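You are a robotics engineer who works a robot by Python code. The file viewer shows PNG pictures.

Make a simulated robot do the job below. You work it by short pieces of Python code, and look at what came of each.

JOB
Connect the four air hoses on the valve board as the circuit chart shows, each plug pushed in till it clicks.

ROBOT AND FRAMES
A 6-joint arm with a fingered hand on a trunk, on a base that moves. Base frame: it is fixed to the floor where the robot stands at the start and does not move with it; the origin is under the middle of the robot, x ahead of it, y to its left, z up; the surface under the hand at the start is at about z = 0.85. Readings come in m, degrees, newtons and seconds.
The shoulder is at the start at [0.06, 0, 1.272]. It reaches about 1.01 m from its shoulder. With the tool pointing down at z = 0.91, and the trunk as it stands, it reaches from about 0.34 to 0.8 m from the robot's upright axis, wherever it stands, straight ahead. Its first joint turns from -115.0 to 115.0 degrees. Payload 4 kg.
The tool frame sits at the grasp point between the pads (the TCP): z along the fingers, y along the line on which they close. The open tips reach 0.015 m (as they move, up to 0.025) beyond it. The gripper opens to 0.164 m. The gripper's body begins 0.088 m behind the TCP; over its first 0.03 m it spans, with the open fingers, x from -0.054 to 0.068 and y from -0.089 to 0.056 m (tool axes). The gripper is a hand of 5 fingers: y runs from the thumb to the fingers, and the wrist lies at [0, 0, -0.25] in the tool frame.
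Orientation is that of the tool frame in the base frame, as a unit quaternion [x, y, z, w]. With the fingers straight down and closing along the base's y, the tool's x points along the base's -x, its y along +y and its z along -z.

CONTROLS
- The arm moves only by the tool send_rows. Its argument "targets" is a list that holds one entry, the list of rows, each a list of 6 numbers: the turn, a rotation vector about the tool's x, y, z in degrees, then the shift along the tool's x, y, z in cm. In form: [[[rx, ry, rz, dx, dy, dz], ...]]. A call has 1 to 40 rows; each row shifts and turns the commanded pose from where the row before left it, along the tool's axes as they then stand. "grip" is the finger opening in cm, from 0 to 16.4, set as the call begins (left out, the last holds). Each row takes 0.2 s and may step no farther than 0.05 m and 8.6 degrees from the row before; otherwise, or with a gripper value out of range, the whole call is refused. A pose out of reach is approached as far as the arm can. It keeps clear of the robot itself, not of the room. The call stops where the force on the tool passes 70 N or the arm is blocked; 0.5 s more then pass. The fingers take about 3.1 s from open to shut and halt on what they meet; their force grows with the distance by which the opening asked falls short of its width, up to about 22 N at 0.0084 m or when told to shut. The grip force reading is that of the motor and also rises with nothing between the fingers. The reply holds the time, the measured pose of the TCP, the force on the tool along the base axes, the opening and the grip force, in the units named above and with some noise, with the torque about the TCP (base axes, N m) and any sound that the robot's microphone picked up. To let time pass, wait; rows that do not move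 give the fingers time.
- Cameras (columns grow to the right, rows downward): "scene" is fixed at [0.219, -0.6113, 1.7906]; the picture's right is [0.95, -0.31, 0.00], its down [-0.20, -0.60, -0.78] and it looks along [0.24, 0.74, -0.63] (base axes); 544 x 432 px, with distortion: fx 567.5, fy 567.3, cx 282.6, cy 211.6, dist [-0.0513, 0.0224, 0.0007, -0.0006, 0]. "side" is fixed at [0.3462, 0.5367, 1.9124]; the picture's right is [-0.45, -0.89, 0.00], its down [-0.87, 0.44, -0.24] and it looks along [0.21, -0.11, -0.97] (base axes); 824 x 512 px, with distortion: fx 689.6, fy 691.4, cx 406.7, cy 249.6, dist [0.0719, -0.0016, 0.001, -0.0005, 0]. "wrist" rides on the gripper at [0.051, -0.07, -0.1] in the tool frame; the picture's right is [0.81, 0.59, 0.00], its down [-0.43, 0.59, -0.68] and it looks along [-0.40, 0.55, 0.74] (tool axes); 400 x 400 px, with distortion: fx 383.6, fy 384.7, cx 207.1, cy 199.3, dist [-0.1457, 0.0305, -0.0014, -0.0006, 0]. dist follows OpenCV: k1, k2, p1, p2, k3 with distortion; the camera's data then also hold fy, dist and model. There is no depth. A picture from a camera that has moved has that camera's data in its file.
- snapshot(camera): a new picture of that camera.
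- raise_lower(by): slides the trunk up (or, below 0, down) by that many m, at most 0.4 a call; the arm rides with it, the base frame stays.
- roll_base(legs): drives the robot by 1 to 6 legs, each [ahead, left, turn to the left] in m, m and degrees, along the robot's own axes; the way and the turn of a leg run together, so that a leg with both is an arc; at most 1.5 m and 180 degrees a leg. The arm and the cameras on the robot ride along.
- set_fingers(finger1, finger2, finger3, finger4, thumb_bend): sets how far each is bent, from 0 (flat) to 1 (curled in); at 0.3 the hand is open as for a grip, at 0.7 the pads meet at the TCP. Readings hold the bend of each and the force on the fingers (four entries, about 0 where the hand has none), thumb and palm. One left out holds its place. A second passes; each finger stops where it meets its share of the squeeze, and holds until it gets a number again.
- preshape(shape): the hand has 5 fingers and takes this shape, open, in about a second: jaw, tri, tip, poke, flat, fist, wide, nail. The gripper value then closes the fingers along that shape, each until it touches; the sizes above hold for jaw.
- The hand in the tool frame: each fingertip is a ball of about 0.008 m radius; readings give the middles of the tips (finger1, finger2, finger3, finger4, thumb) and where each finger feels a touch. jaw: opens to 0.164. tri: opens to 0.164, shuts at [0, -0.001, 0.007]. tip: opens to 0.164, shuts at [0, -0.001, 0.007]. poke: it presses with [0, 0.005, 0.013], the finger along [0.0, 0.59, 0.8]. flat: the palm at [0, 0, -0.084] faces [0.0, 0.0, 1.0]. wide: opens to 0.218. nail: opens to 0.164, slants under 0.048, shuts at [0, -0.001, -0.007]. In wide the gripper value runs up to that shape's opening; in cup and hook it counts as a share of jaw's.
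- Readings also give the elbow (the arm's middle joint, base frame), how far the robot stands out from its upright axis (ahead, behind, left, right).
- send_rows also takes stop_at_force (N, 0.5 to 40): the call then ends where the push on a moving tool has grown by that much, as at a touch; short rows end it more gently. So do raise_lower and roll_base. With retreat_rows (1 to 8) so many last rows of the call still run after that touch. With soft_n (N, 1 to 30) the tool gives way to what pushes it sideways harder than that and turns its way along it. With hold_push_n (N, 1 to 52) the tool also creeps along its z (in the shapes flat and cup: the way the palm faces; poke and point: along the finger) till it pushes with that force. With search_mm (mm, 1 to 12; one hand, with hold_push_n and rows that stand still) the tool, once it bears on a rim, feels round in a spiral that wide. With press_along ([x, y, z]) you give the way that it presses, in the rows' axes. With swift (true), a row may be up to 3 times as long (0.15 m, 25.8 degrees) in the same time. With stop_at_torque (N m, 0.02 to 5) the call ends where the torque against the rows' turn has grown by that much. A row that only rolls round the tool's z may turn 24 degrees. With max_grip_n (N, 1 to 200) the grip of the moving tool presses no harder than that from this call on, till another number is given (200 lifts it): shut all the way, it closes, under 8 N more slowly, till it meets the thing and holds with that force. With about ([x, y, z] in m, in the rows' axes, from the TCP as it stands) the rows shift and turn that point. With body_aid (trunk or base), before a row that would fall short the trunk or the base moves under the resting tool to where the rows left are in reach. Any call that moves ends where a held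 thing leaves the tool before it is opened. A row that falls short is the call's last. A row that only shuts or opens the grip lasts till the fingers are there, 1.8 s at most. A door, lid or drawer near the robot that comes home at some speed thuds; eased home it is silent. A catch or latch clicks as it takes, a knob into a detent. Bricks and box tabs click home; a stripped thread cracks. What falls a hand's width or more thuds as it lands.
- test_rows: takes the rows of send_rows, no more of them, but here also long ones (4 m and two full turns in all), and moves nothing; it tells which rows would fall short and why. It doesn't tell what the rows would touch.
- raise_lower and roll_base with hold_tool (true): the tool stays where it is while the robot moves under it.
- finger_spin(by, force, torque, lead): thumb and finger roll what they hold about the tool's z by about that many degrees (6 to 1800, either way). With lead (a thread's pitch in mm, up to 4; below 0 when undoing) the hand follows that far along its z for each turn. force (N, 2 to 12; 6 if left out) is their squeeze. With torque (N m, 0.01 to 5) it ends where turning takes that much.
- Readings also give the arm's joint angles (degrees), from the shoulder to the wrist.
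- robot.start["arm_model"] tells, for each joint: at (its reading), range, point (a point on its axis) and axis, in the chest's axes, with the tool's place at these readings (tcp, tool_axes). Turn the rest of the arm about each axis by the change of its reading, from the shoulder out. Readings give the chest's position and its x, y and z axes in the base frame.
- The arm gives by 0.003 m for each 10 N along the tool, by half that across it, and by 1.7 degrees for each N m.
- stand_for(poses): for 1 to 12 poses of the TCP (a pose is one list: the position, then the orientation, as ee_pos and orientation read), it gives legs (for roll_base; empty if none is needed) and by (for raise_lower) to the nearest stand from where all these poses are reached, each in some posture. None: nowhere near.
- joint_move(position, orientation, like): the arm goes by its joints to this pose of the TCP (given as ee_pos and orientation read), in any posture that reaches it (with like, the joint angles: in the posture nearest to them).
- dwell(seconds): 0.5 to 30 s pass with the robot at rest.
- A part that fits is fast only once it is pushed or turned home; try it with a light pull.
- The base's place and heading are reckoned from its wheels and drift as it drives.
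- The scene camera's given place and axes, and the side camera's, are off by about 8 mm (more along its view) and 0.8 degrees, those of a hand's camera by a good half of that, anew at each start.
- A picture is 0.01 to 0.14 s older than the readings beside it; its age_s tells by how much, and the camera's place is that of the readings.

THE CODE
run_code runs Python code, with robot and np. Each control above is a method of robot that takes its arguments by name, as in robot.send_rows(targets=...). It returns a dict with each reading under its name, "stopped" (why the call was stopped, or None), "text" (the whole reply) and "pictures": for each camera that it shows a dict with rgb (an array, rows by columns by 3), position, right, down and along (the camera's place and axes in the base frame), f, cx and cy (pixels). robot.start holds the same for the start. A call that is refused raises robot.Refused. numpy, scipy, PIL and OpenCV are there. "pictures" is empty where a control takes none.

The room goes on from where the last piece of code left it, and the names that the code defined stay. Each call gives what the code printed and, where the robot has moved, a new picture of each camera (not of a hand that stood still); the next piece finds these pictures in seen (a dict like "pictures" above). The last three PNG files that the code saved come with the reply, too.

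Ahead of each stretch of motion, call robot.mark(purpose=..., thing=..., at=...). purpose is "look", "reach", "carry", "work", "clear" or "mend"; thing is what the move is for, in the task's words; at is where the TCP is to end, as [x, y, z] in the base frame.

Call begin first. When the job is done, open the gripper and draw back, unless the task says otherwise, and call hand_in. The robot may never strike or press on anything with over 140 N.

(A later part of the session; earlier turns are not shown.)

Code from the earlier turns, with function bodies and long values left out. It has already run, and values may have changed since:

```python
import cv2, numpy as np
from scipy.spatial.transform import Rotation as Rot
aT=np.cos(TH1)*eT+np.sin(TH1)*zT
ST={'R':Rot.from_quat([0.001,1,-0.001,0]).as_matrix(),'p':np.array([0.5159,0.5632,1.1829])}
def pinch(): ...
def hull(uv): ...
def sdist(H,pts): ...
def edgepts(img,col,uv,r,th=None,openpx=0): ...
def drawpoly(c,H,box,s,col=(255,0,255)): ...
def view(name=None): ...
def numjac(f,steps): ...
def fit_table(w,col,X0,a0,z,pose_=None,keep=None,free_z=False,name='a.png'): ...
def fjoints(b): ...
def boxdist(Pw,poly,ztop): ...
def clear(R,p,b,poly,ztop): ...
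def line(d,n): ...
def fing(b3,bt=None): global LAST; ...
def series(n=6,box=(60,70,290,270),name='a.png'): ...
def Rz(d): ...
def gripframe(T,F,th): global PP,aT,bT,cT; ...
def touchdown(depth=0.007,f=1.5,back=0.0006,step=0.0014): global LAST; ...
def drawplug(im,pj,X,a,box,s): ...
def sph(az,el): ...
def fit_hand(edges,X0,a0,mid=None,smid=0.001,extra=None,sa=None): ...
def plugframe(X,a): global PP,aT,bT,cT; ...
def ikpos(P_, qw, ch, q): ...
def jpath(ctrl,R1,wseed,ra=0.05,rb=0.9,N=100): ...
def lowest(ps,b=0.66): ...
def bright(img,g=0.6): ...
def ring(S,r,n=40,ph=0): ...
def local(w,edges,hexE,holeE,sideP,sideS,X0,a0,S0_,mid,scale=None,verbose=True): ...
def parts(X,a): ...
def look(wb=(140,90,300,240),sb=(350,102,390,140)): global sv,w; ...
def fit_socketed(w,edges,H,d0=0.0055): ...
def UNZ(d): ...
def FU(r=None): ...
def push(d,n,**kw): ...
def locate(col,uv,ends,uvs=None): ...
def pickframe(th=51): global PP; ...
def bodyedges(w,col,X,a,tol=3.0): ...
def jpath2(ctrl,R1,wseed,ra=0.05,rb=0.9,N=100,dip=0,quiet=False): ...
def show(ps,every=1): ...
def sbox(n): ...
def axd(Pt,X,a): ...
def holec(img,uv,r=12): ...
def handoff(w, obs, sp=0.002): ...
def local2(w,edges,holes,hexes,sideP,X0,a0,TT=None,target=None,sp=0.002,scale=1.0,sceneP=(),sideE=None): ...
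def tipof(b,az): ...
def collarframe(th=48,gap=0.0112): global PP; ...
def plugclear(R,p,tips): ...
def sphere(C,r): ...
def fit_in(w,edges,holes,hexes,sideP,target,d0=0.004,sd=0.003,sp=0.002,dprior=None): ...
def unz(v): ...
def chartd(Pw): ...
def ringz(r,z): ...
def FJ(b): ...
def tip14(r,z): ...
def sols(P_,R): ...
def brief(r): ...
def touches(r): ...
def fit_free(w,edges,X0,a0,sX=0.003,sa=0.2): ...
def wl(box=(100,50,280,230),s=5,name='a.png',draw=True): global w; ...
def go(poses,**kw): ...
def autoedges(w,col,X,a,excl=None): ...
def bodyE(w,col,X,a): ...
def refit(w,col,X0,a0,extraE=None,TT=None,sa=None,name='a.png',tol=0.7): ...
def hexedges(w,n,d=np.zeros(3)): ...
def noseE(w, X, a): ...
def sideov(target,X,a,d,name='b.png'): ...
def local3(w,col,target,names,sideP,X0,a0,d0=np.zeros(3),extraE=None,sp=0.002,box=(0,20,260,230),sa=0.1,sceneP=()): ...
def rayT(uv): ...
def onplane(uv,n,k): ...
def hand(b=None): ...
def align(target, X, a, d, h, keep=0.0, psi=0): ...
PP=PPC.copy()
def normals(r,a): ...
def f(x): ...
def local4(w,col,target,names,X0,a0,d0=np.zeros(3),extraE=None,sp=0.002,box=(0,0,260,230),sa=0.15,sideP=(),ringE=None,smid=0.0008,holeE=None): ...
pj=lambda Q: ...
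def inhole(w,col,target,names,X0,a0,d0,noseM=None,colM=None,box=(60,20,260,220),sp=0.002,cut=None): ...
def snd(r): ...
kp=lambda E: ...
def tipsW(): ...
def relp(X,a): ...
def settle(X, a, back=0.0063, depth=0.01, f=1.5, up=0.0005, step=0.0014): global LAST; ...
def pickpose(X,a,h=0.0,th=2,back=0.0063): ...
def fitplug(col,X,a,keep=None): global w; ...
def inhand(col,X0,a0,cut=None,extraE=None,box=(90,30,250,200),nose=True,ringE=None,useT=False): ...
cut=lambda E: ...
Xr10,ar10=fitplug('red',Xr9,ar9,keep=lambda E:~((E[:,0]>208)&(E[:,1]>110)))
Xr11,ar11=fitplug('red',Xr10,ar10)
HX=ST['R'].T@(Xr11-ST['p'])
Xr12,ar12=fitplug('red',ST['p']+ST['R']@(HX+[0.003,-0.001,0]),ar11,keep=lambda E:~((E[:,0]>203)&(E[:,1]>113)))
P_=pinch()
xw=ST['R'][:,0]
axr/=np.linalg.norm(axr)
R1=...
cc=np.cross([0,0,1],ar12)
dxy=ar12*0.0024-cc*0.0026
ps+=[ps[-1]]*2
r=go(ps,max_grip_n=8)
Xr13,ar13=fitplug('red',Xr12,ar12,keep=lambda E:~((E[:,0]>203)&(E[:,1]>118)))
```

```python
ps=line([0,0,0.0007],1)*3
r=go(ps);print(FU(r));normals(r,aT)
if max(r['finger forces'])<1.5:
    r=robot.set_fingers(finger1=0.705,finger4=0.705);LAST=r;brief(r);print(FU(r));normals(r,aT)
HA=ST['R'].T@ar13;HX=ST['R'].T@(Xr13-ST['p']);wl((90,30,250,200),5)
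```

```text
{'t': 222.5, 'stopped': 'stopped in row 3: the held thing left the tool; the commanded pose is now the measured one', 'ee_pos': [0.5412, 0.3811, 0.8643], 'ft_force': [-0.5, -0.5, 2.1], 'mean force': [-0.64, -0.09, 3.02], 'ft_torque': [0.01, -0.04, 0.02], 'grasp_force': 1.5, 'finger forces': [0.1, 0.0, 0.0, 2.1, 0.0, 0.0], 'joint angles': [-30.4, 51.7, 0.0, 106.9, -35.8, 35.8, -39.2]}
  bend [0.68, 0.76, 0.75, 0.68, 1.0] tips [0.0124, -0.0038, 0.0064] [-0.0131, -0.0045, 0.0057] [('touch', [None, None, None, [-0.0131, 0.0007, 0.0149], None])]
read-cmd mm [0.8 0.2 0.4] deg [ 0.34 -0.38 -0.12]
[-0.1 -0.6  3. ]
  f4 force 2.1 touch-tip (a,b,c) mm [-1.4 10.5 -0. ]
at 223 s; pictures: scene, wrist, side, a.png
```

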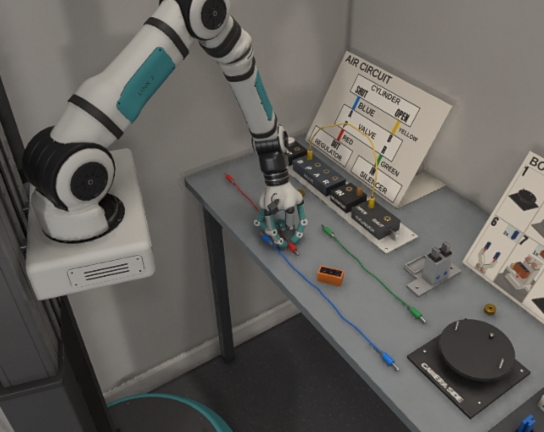

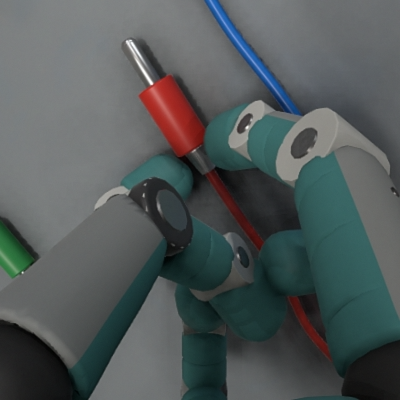

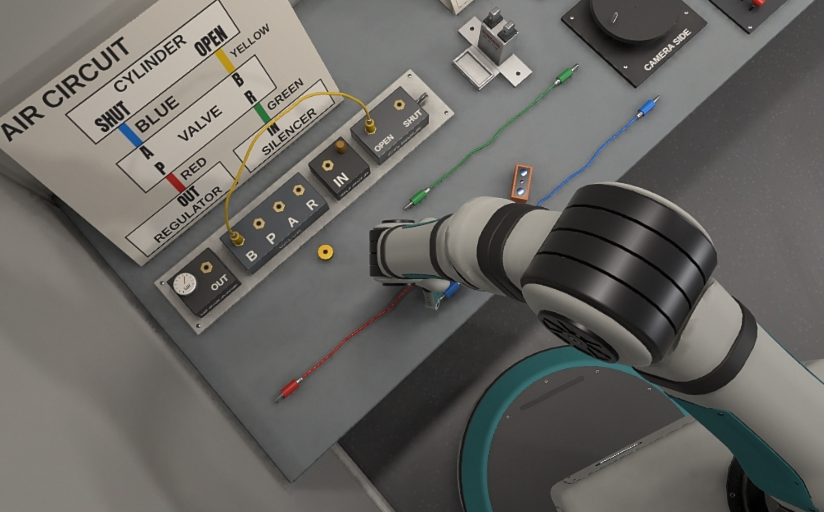

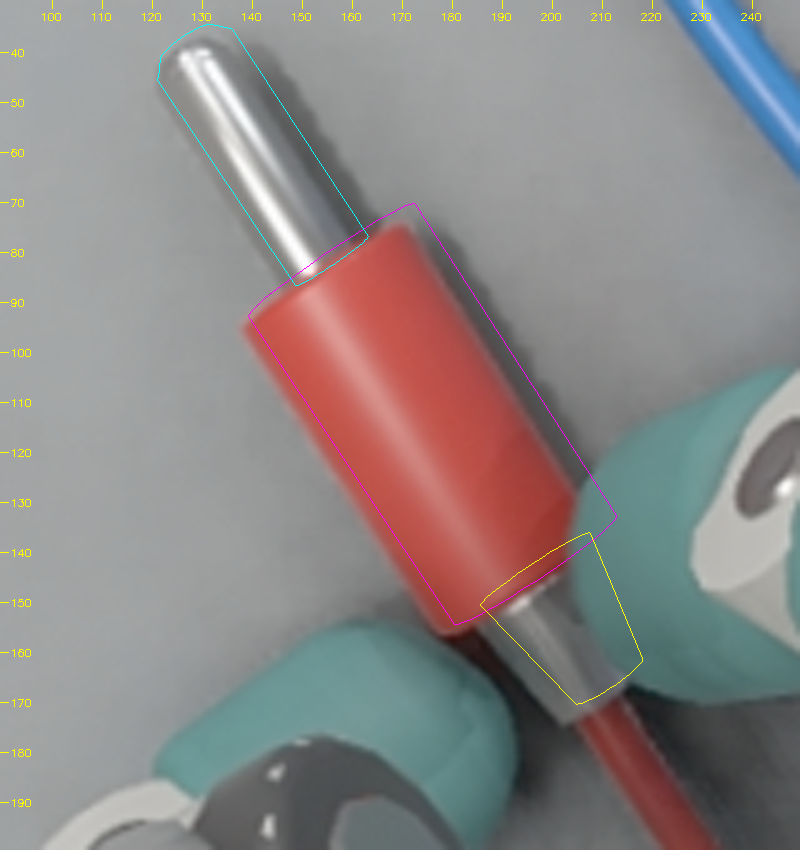

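```python
P_=pinch();xw=ST['R'][:,0];axr=np.cross(xw,[0,0,1]);axr/=np.linalg.norm(axr)
R1=Rot.from_rotvec(-axr*np.radians(0.8)).as_matrix()@ST['R']
r=go([(R1,P_-R1@PP)]*2);print(FU(r));normals(r,aT)
if max(r['finger forces'])<1.5:
    r=robot.set_fingers(finger1=0.705,finger4=0.705);LAST=r;brief(r);print(FU(r));normals(r,aT)
wl((90,30,250,200),5)
```

```text
{'t': 223.4, 'ee_pos': [0.5402, 0.3786, 0.8639], 'ft_force': [0.6, -0.9, 2.2], 'ft_torque': [-0.02, -0.04, -0.03], 'grasp_force': 1.1, 'finger forces': [0.4, 0.1, 0.1, 1.7, 0.0, 0.1], 'joint angles': [-30.4, 51.5, 0.0, 107.4, -36.8, 35.0, -38.1]}
  bend [0.68, 0.76, 0.75, 0.67, 1.0] tips [0.0124, -0.0038, 0.0064] [-0.0133, -0.0044, 0.0059] [('touch', [[0.0115, 0.0001, 0.0151], None, None, [-0.0141, 0.0, 0.0148], None])]
read-cmd mm [-0.9 -2.5 -0.4] deg [-0.11  0.32 -0.03]
[1.  0.3 2.2]
  f1 force 0.4 touch-tip (a,b,c) mm [-0.4  9.5  0.9]
  f4 force 1.7 touch-tip (a,b,c) mm [-0.7  9.9  0.8]
at 223 s; pictures: scene, wrist, side, a.png
```

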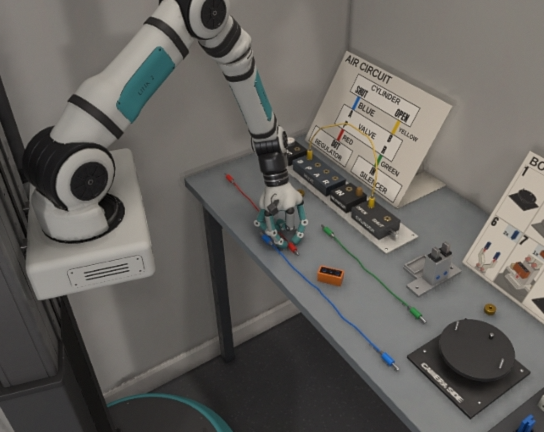

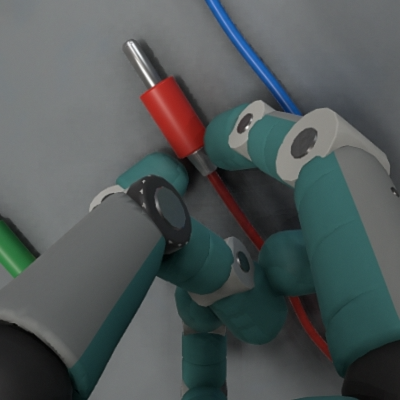

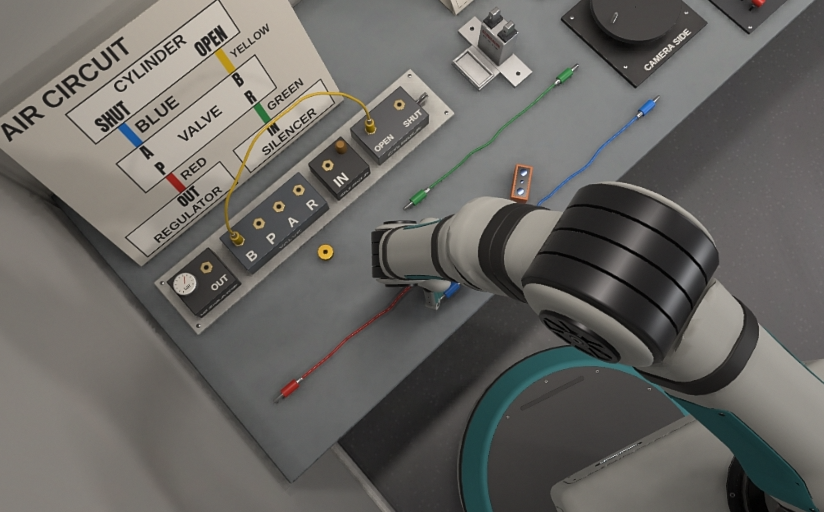

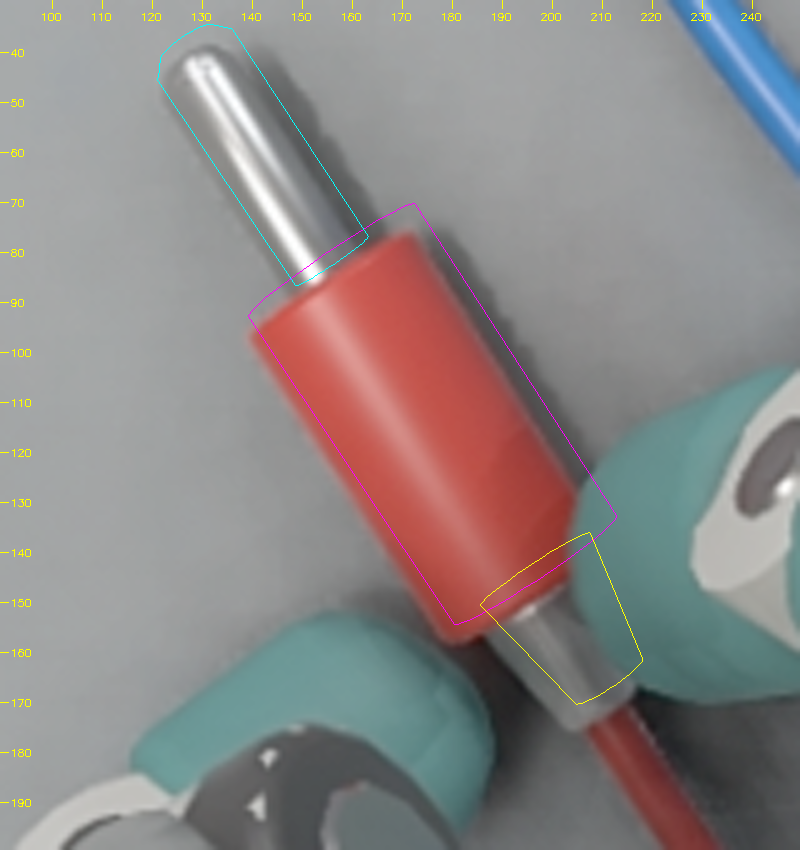

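```python
r=go(line(np.array([0,0,0.0008])-ar13*0.0005,1)*2);print(FU(r));normals(r,aT)
if max(r['finger forces'])<1.3:
    r=robot.set_fingers(finger1=0.705,finger4=0.705);LAST=r;brief(r);print(FU(r));normals(r,aT)
wl((90,30,250,200),5)
```

```text
{'t': 224.2, 'stopped': 'stopped in row 2: the held thing left the tool; the commanded pose is now the measured one', 'ee_pos': [0.5402, 0.379, 0.8643], 'ft_force': [0.1, 0.0, 0.1], 'ft_torque': [0.01, -0.03, -0.01], 'grasp_force': 0.1, 'finger forces': [0.1, 0.1, 0.1, 0.2, 0.0, 0.0], 'joint angles': [-30.4, 51.4, 0.0, 107.5, -36.8, 35.0, -38.0]}
  bend [0.68, 0.76, 0.75, 0.68, 1.0] tips [0.0124, -0.0038, 0.0064] [-0.0133, -0.0046, 0.0065] []
read-cmd mm [-0.9 -2.1 -0. ] deg [-0.1   0.18 -0.12]
[0.  0.1 0.1]
{'t': 225.4, 'ee_pos': [0.5425, 0.3807, 0.8655], 'ft_force': [-1.6, 1.1, 5.8], 'mean force': [-0.59, -0.14, 2.03], 'ft_torque': [-0.06, 0.04, -0.02], 'grasp_force': 3.3, 'finger forces': [4.8, 0.1, 0.0, 2.1, 0.0, 0.0], 'joint angles': [-30.4, 51.3, 0.0, 107.4, -36.6, 35.2, -38.3]}
  bend [0.68, 0.76, 0.75, 0.68, 1.0] tips [0.0104, -0.0032, 0.0081] [-0.0101, -0.0036, 0.0067] [('touch', [[0.0082, -0.0001, 0.0148], None, None, [-0.0072, -0.0022, 0.0124], None])]
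[-0.  -0.6  2. ]
  f1 force 4.8 touch-tip (a,b,c) mm [-0.4  7.4  2.2]
  f4 force 2.1 touch-tip (a,b,c) mm [ 0.8  5.8 -2.9]
at 226 s; pictures: scene, wrist, side, a.png
```

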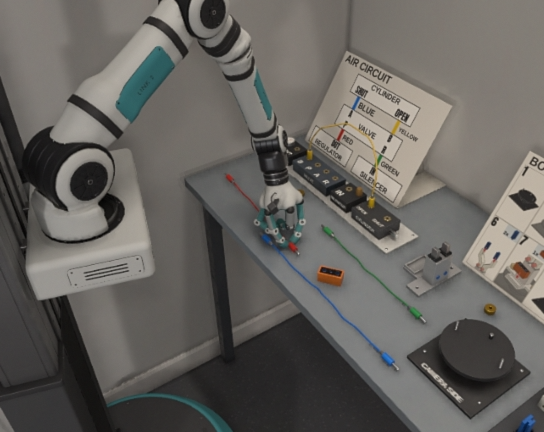

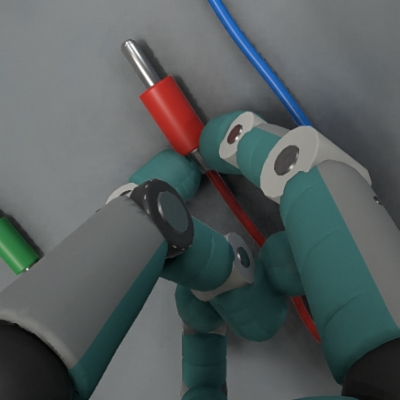

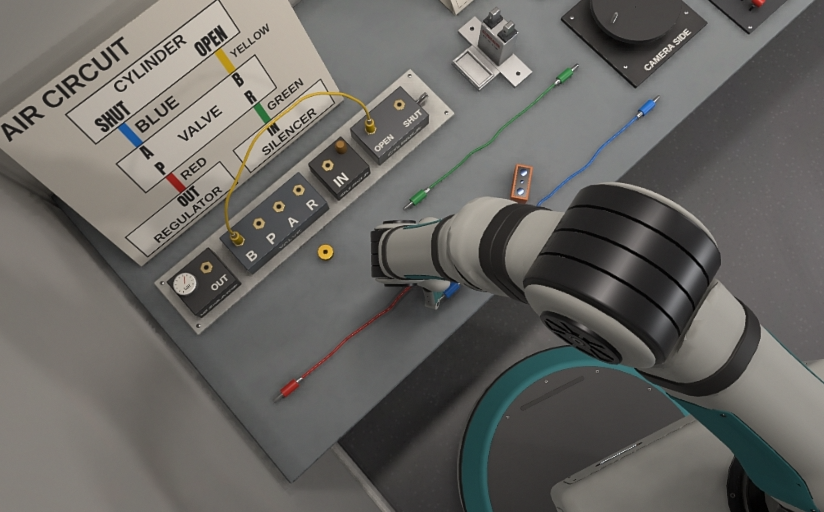

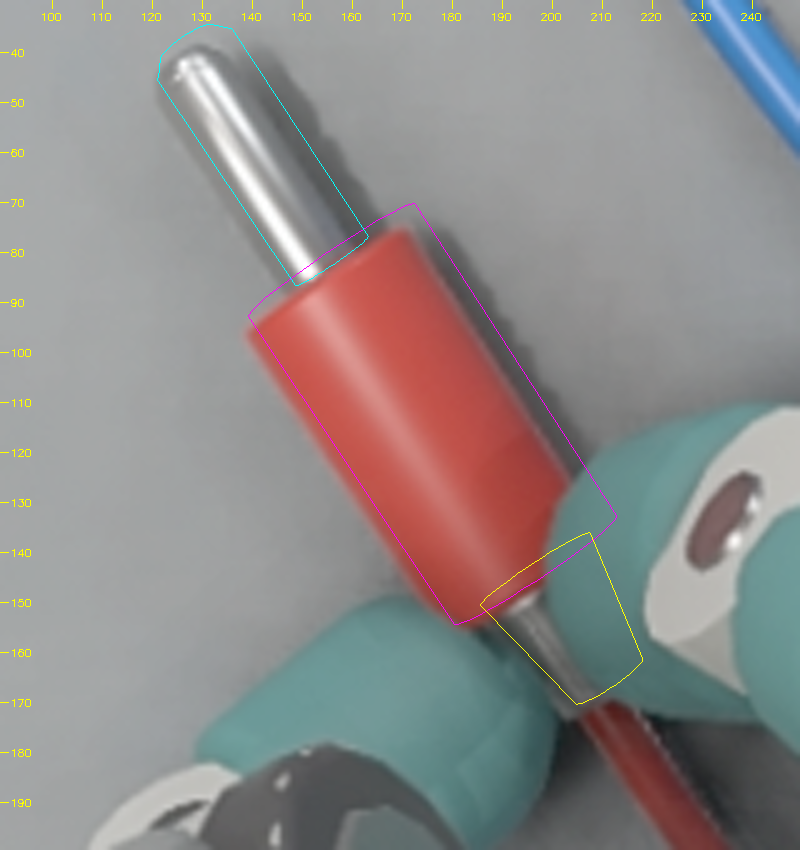

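```python
robot.mark(purpose='carry',thing='red hose plug to valve port P',at=(ST['p']+[0,0,0.016]).round(4).tolist())
p0=ST['p'].copy();R0=ST['R'].copy()
r=go([(R0,p0+[0,0,z]) for z in(0.003,0.006,0.011,0.016)],max_grip_n=10);print(FU(r));normals(r,aT)
w=view();cut=lambda E:~(((E[:,0]>196)&(E[:,1]>124))|((E[:,1]>147)&(E[:,0]<186)))
X,a=inhand('red',HX,HA,cut,nose=False,useT=True);X,a=inhand('red',X,a,cut,nose=False,useT=True)
```

```text
{'t': 226.9, 'ee_pos': [0.5404, 0.3803, 0.881], 'ft_force': [-0.3, -0.1, -0.4], 'ft_torque': [0.01, -0.01, -0.04], 'grasp_force': 1.6, 'finger forces': [1.1, 0.1, 0.1, 1.1, 0.0, 0.1], 'joint angles': [-30.4, 49.0, 0.0, 108.6, -35.7, 36.0, -39.4]}
  bend [0.68, 0.76, 0.75, 0.69, 1.0] tips [0.0085, -0.0027, 0.0079] [-0.0089, -0.0019, 0.0072] [('touch', [[0.0053, -0.0066, 0.0163], None, None, [-0.0073, -0.0061, 0.0163], None])]
read-cmd mm [0.2 1.3 0.7] deg [0. 0. 0.]
[ 0.  -0.3 -0.4]
  f1 force 1.1 touch-tip (a,b,c) mm [6.8 6.3 3.2]
  f4 force 1.1 touch-tip (a,b,c) mm [ 7.3  6.9 -1.6]
X [ 0.0001 -0.0169  0.0204] az/el [-92.2  22.2] bias [0.66 0.3 ] res 0.34 tips behind ledge 5.7, axis outside 6.4
X [ 0.0001 -0.0169  0.0204] az/el [-92.1  22. ] bias [0.66 0.3 ] res 0.34 tips behind ledge 5.7, axis outside 6.4
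at 227 s; pictures: scene, wrist, side, a.png
```

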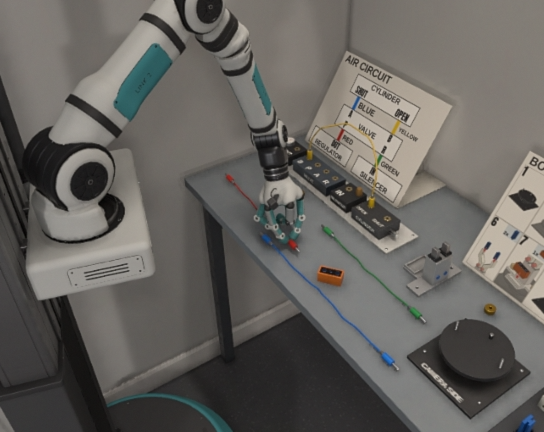

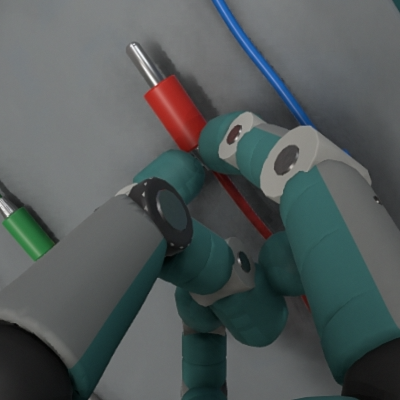

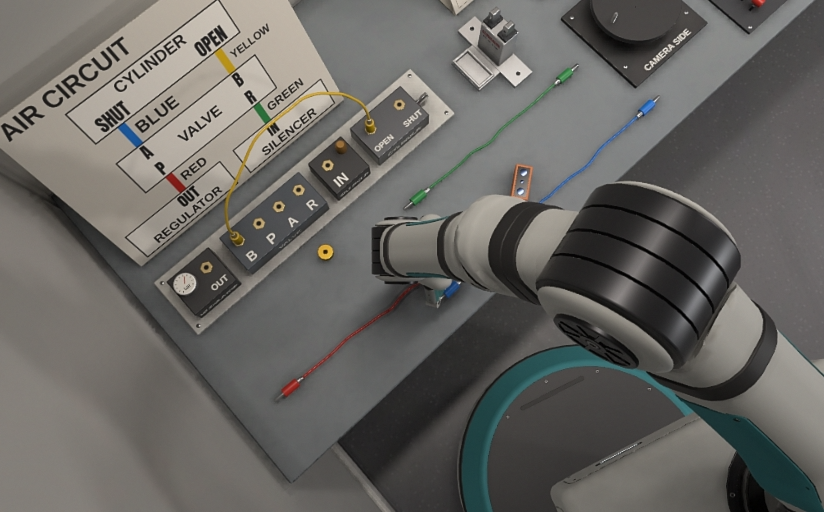

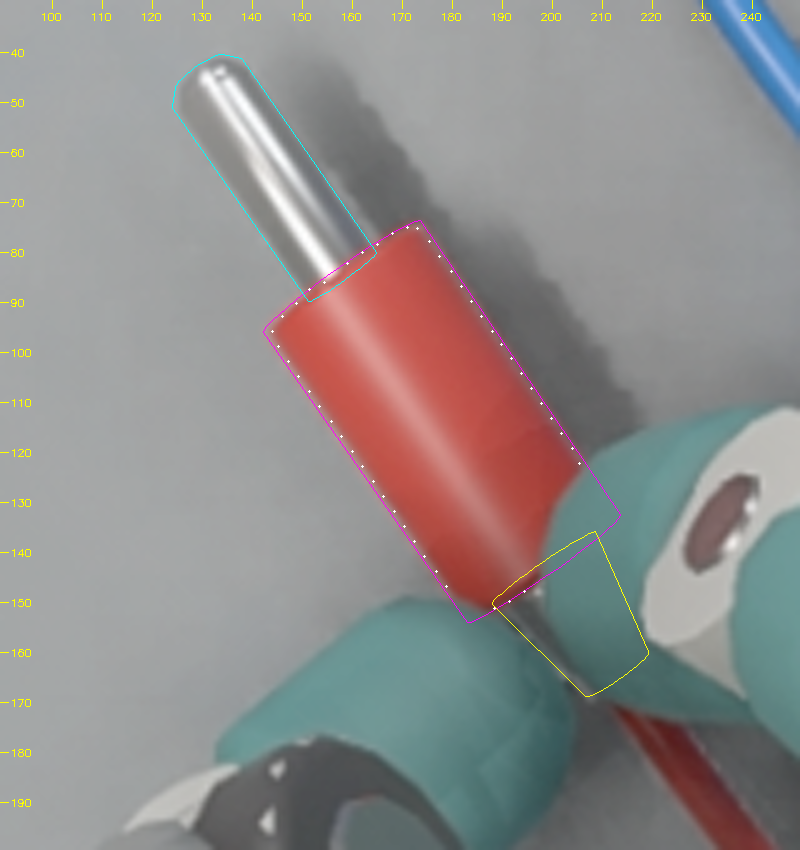

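```python
robot.mark(purpose='mend',thing='red hose plug (right end): take it by its body',at=(ST['p']+[0,0,-0.012]).round(4).tolist())
HX,HA=X,a
r=go(line([0,0,-0.0115],2),max_grip_n=14);print(FU(r))
r=robot.set_fingers(finger1=0.645,finger4=0.645);LAST=r;brief(r);print(FU(r))
Xr14,ar14=fitplug('red',ST['p']+ST['R']@HX,ar13)
```

```text
{'t': 227.8, 'ee_pos': [0.5415, 0.3797, 0.8695], 'ft_force': [0.2, -0.8, 1.1], 'ft_torque': [-0.04, 0.0, 0.0], 'grasp_force': 0.9, 'finger forces': [1.4, 0.0, 0.0, 1.5, 0.0, 0.1], 'joint angles': [-30.4, 50.7, 0.0, 107.7, -36.4, 35.4, -38.5]}
  bend [0.68, 0.76, 0.75, 0.69, 1.0] tips [0.0085, -0.0027, 0.0079] [-0.0089, -0.0019, 0.0072] [('touch', [[0.0062, -0.0062, 0.0148], None, None, [-0.0059, -0.0055, 0.0157], None])]
read-cmd mm [1.3 0.7 0.7] deg [0. 0. 0.]
[ 0.8 -0.   1.1]
{'t': 229.2, 'ee_pos': [0.5414, 0.3797, 0.8692], 'ft_force': [0.5, -0.5, -0.1], 'mean force': [-0.3, -0.05, 0.06], 'ft_torque': [0.02, -0.02, -0.02], 'grasp_force': 0.0, 'finger forces': [0.0, 0.1, 0.1, 0.0, 0.0, 0.0], 'joint angles': [-30.4, 50.8, 0.0, 107.7, -36.4, 35.3, -38.5]}
  bend [0.64, 0.76, 0.75, 0.64, 1.0] tips [0.0186, -0.0067, 0.0075] [-0.0193, -0.0057, 0.0082] []
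[-0.  -0.3  0.1]
fit [0.5446 0.356  0.857 ] head -76.0 res 0.52 178
fit [0.5453 0.3562 0.8549] head -76.0 res 0.39 178
fit [0.5445 0.356  0.8574] head -76.1 res 0.59 178
f1 behind ledge 2.7 side -17.7 z 14.6
f4 behind ledge 1.4 side 20.2 z 13.0
PP behind ledge 5.4 side 1.0 z 13.4
plug z 0.8574
at 229 s; pictures: scene, wrist, side, a.png
```

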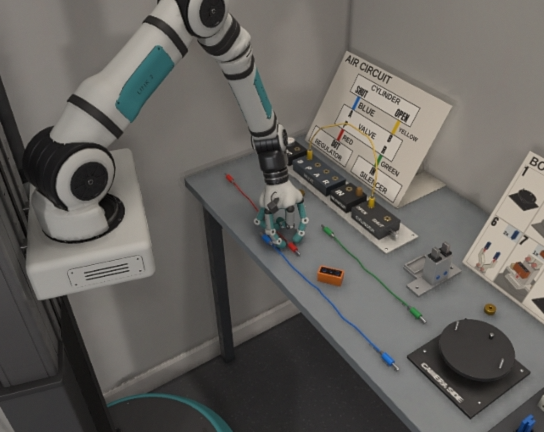

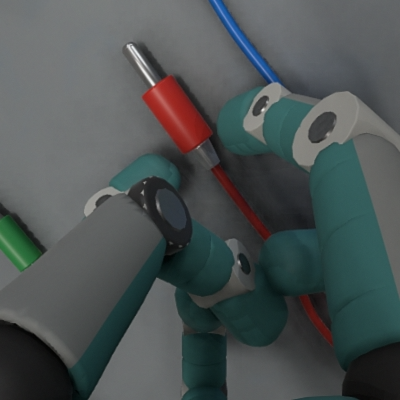

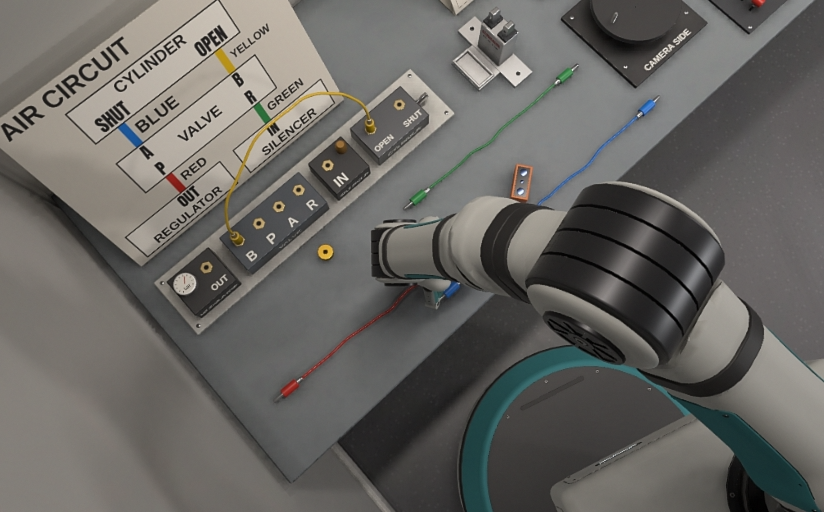

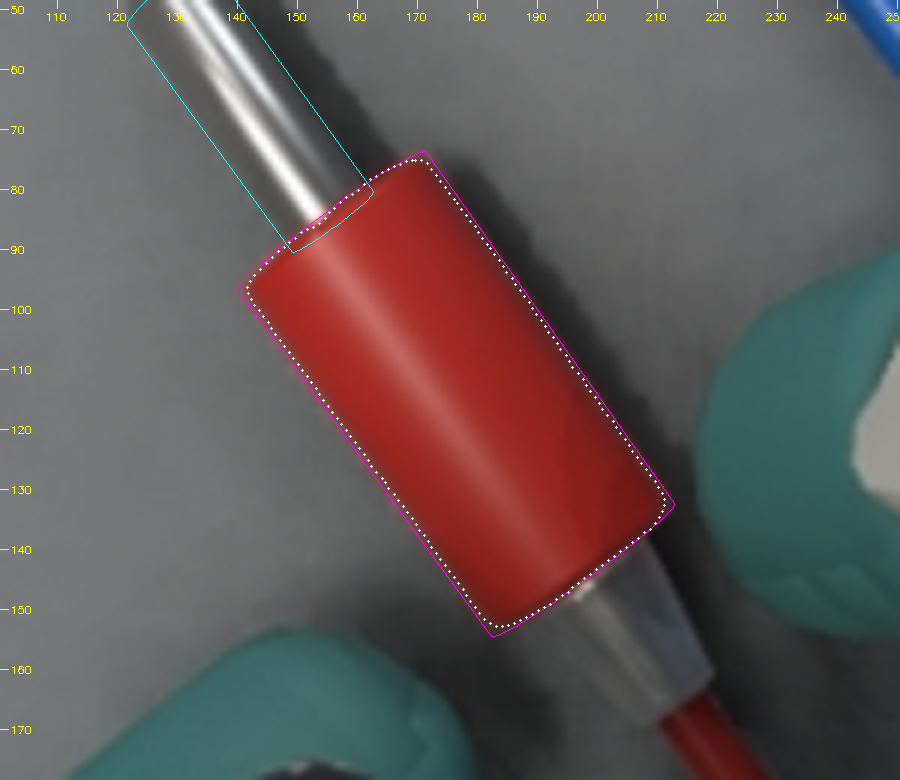

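```python
cc=np.cross([0,0,1],ar14);p0=ST['p'].copy();P_=pinch()
R1=Rz(np.degrees(np.arctan2(ar14[1],ar14[0])-np.arctan2(ar12[1],ar12[0])))@ST['R'];dxy=ar14*0.0046-cc*0.001
ps=[(R1,P_+dxy*0.7+[0,0,-0.001]-R1@PP),(R1,P_+dxy+[0,0,-0.0025]-R1@PP),(R1,P_+dxy+[0,0,-0.0037]-R1@PP)];ps+=[ps[-1]]*2
r=go(ps);print(FU(r));normals(r,aT)
Xr15,ar15=fitplug('red',Xr14,ar14,keep=lambda E:~((E[:,0]>210)&(E[:,1]>130)))
```

```text
{'t': 230.3, 'ee_pos': [0.5408, 0.3752, 0.866], 'ft_force': [-0.6, 0.1, 0.4], 'mean force': [-0.19, 0.05, -0.38], 'ft_torque': [-0.02, 0.0, 0.0], 'grasp_force': 0.0, 'finger forces': [0.1, 0.0, 0.0, 0.0, 0.0, 0.1], 'joint angles': [-30.1, 50.8, 0.0, 108.7, -38.8, 34.0, -38.9]}
  bend [0.64, 0.76, 0.75, 0.64, 1.0] tips [0.0191, -0.0069, 0.0061] [-0.0188, -0.0067, 0.0064] []
read-cmd mm [0.7 1.  0.9] deg [ 0.09  0.04 -0.11]
[-0.1 -0.2 -0.4]
fit [0.5446 0.356  0.857 ] head -75.5 res 0.62 167
fit [0.5456 0.3563 0.8543] head -75.7 res 0.34 167
fit [0.5447 0.356  0.8568] head -75.5 res 0.58 167
f1 behind ledge -2.2 side -19.2 z 12.3
f4 behind ledge -2.6 side 18.7 z 11.3
PP behind ledge 0.8 side -0.1 z 9.7
plug z 0.8568
at 230 s; pictures: scene, wrist, side, a.png
```

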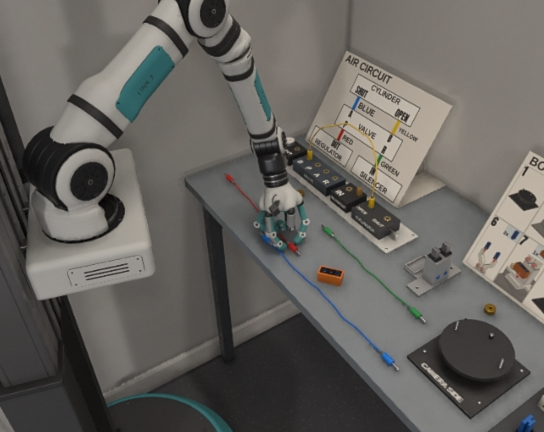

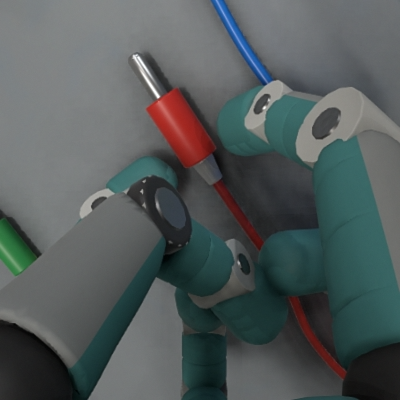

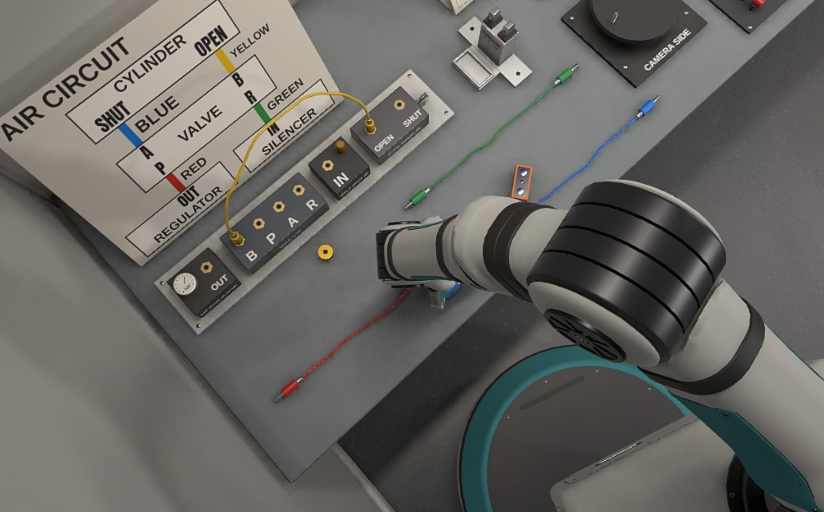

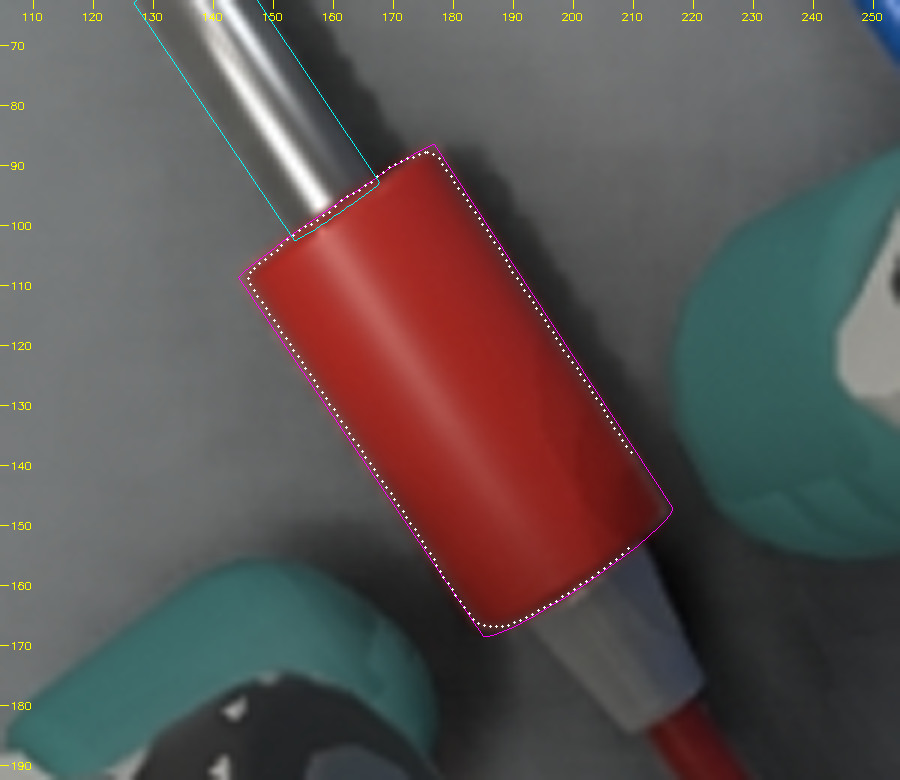

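```python
r=robot.set_fingers(finger1=0.70,finger4=0.70);LAST=r;brief(r);print(FU(r));normals(r,aT)
HA=ST['R'].T@ar15;HX=ST['R'].T@(Xr15-ST['p']);wl((90,40,260,210),5)
```

```text
{'t': 231.6, 'ee_pos': [0.5411, 0.3753, 0.8682], 'ft_force': [0.8, 0.4, 4.3], 'mean force': [0.07, 0.0, 0.83], 'ft_torque': [-0.01, -0.02, 0.01], 'grasp_force': 2.9, 'finger forces': [2.4, 0.0, 0.1, 3.2, 0.0, 0.1], 'joint angles': [-30.1, 50.7, 0.0, 108.7, -38.7, 34.1, -38.9]}
  bend [0.67, 0.76, 0.75, 0.66, 1.0] tips [0.0137, -0.0038, 0.008] [-0.0123, -0.0039, 0.0092] [('touch', [[0.0067, -0.0038, 0.0103], None, None, [-0.0072, -0.003, 0.0112], None])]
[0.  0.1 0.8]
  f1 force 2.4 touch-tip (a,b,c) mm [0.9 2.1 7. ]
  f4 force 3.2 touch-tip (a,b,c) mm [-0.1  2.2 -5.1]
at 232 s; pictures: scene, wrist, side, a.png
```

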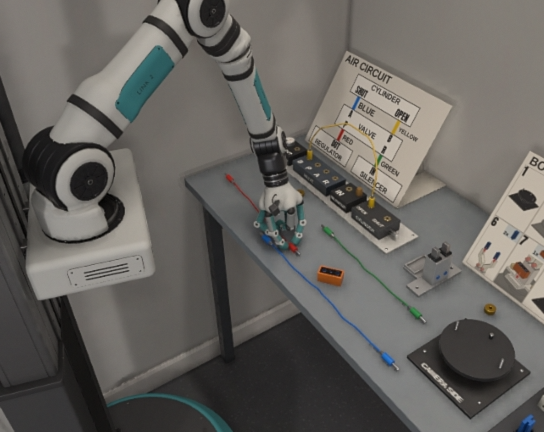

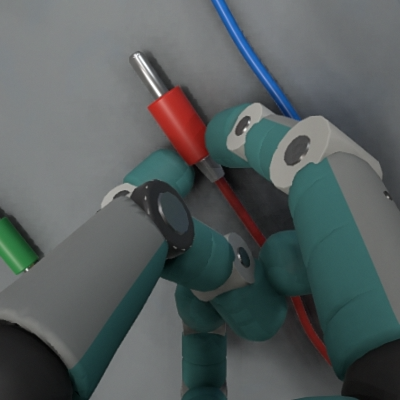

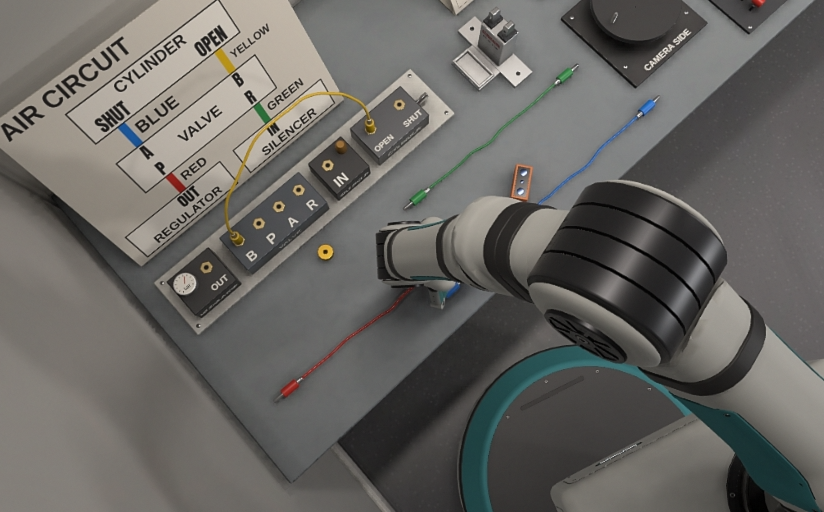

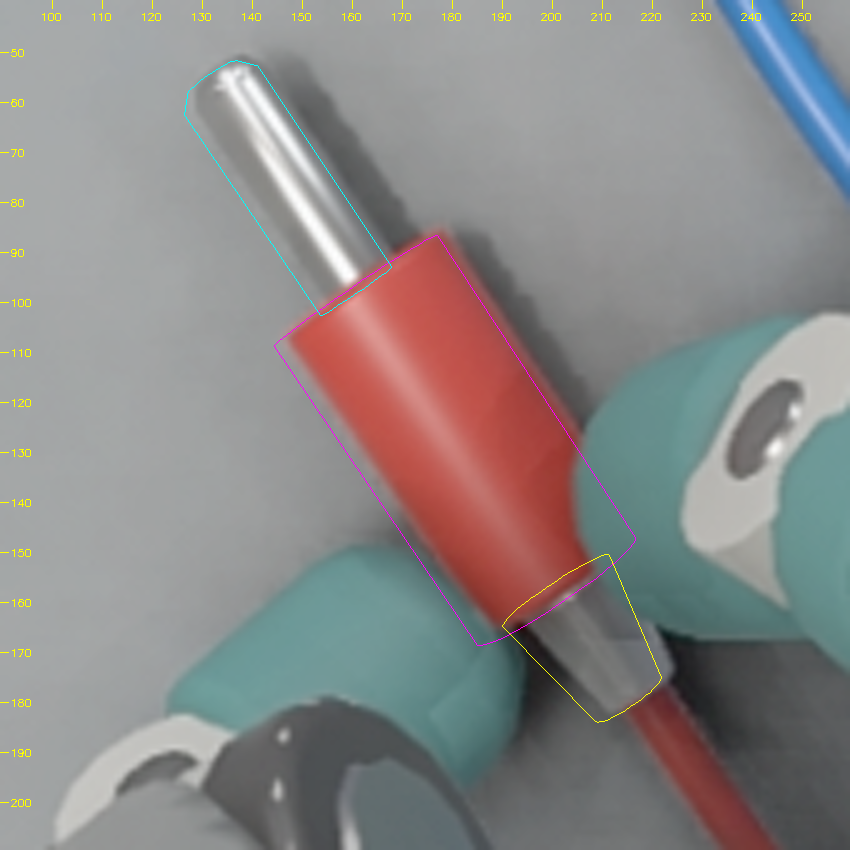

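```python
r=go(line([0,0,-0.003],2)+line([0,0,-0.003],1)*2,max_grip_n=16);print(FU(r));normals(r,aT)
wl((90,40,260,210),5)
```

```text
{'t': 232.5, 'ee_pos': [0.5419, 0.375, 0.8672], 'ft_force': [-1.3, 1.4, 10.5], 'mean force': [-0.71, 1.1, 9.97], 'ft_torque': [-0.08, 0.07, -0.03], 'grasp_force': 9.1, 'finger forces': [10.6, 0.1, 0.0, 6.5, 0.1, 0.0], 'joint angles': [-30.1, 50.9, 0.0, 108.4, -38.6, 34.3, -39.0]}
  bend [0.66, 0.76, 0.75, 0.68, 1.0] tips [0.0129, -0.0039, 0.0086] [-0.0105, -0.0036, 0.0075] [('touch', [[0.0093, -0.0036, 0.0133], None, None, [-0.0055, -0.003, 0.0106], None])]
read-cmd mm [1.8 0.8 5.1] deg [-0.14  0.01 -0.11]
[-1.3 -0.4 10. ]
  f1 force 10.6 touch-tip (a,b,c) mm [1.5 4.5 3.6]
  f4 force 6.5 touch-tip (a,b,c) mm [ 0.6  3.1 -5. ]
at 233 s; pictures: scene, wrist, side, a.png
```

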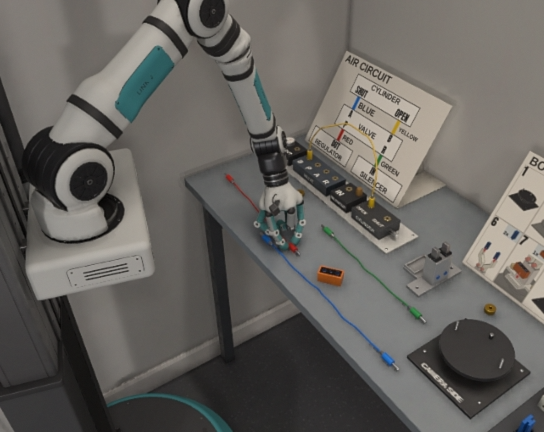

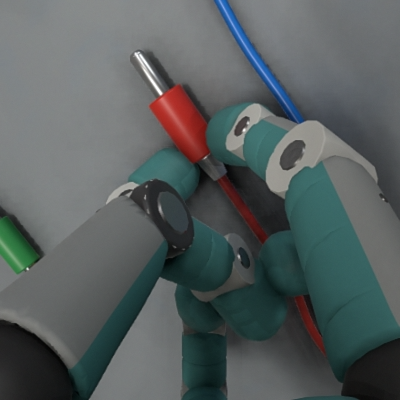

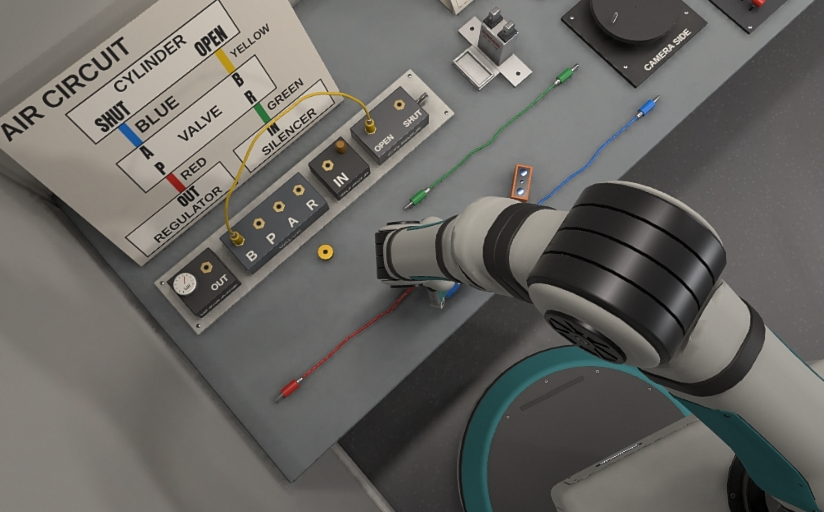

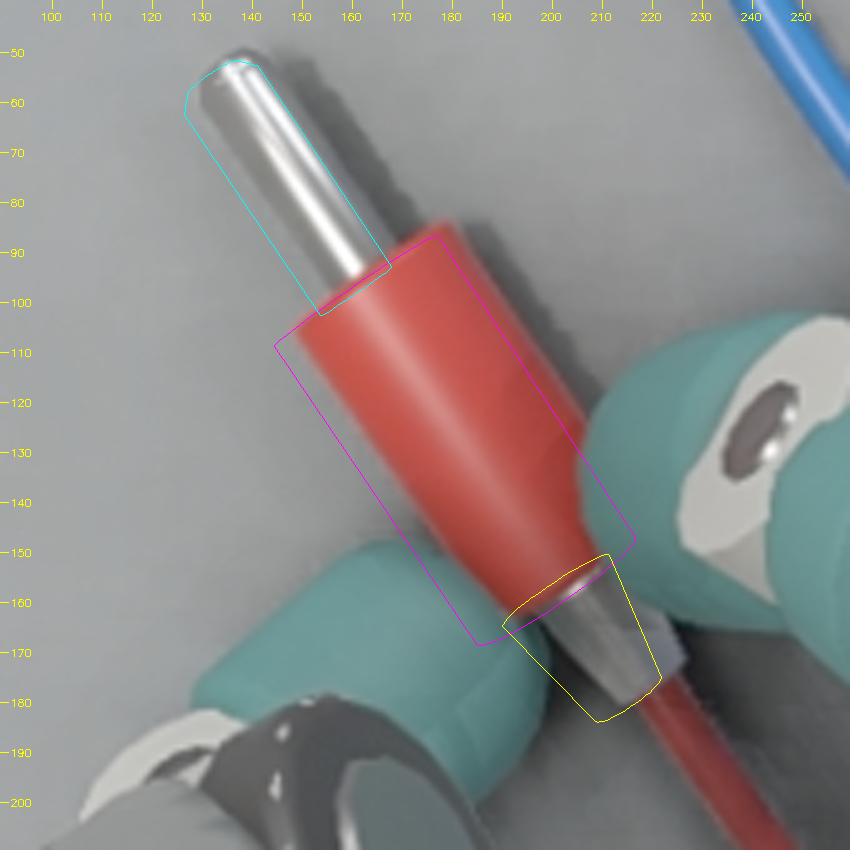

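```python
robot.mark(purpose='carry',thing='red hose plug to valve port P',at=(ST['p']+[0,0,0.02]).round(4).tolist())
p0=ST['p'].copy();R0=ST['R'].copy()
r=go([(R0,p0+[0,0,z]) for z in(0.004,0.008,0.014,0.020)],max_grip_n=12);print(FU(r));normals(r,aT)
w=view();cut=lambda E:~(((E[:,0]>202)&(E[:,1]>120))|((E[:,1]>147)&(E[:,0]<196)))
X,a=inhand('red',HX+[0.001,0,0.002],HA,cut,nose=False,useT=True,box=(90,40,260,210));X,a=inhand('red',X,a,cut,nose=False,useT=True,box=(90,40,260,210))
```

```text
{'t': 233.9, 'stopped': 'stopped in row 4: the held thing left the tool; the commanded pose is now the measured one', 'ee_pos': [0.5407, 0.3752, 0.8788], 'ft_force': [0.8, -0.3, 0.0], 'ft_torque': [-0.02, 0.0, -0.01], 'grasp_force': 0.0, 'finger forces': [0.0, 0.0, 0.1, 0.1, 0.0, 0.1], 'joint angles': [-30.1, 49.0, 0.0, 109.5, -37.8, 34.8, -40.0]}
  bend [0.69, 0.76, 0.75, 0.71, 1.0] tips [0.009, -0.0028, 0.0069] [-0.0047, -0.0016, 0.0062] []
read-cmd mm [0.6 1.  2.6] deg [ 0.09  0.04 -0.11]
[0.5 0.7 0. ]
X [-0.0011 -0.0132  0.0269] az/el [-103.9   20.6] bias [0.65 0.3 ] res 0.45 tips behind ledge 5.3, axis outside 15.1
X [-0.0011 -0.0132  0.0269] az/el [-104.    20.7] bias [0.65 0.3 ] res 0.43 tips behind ledge 5.3, axis outside 15.0
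at 234 s; pictures: scene, wrist, side, a.png
```

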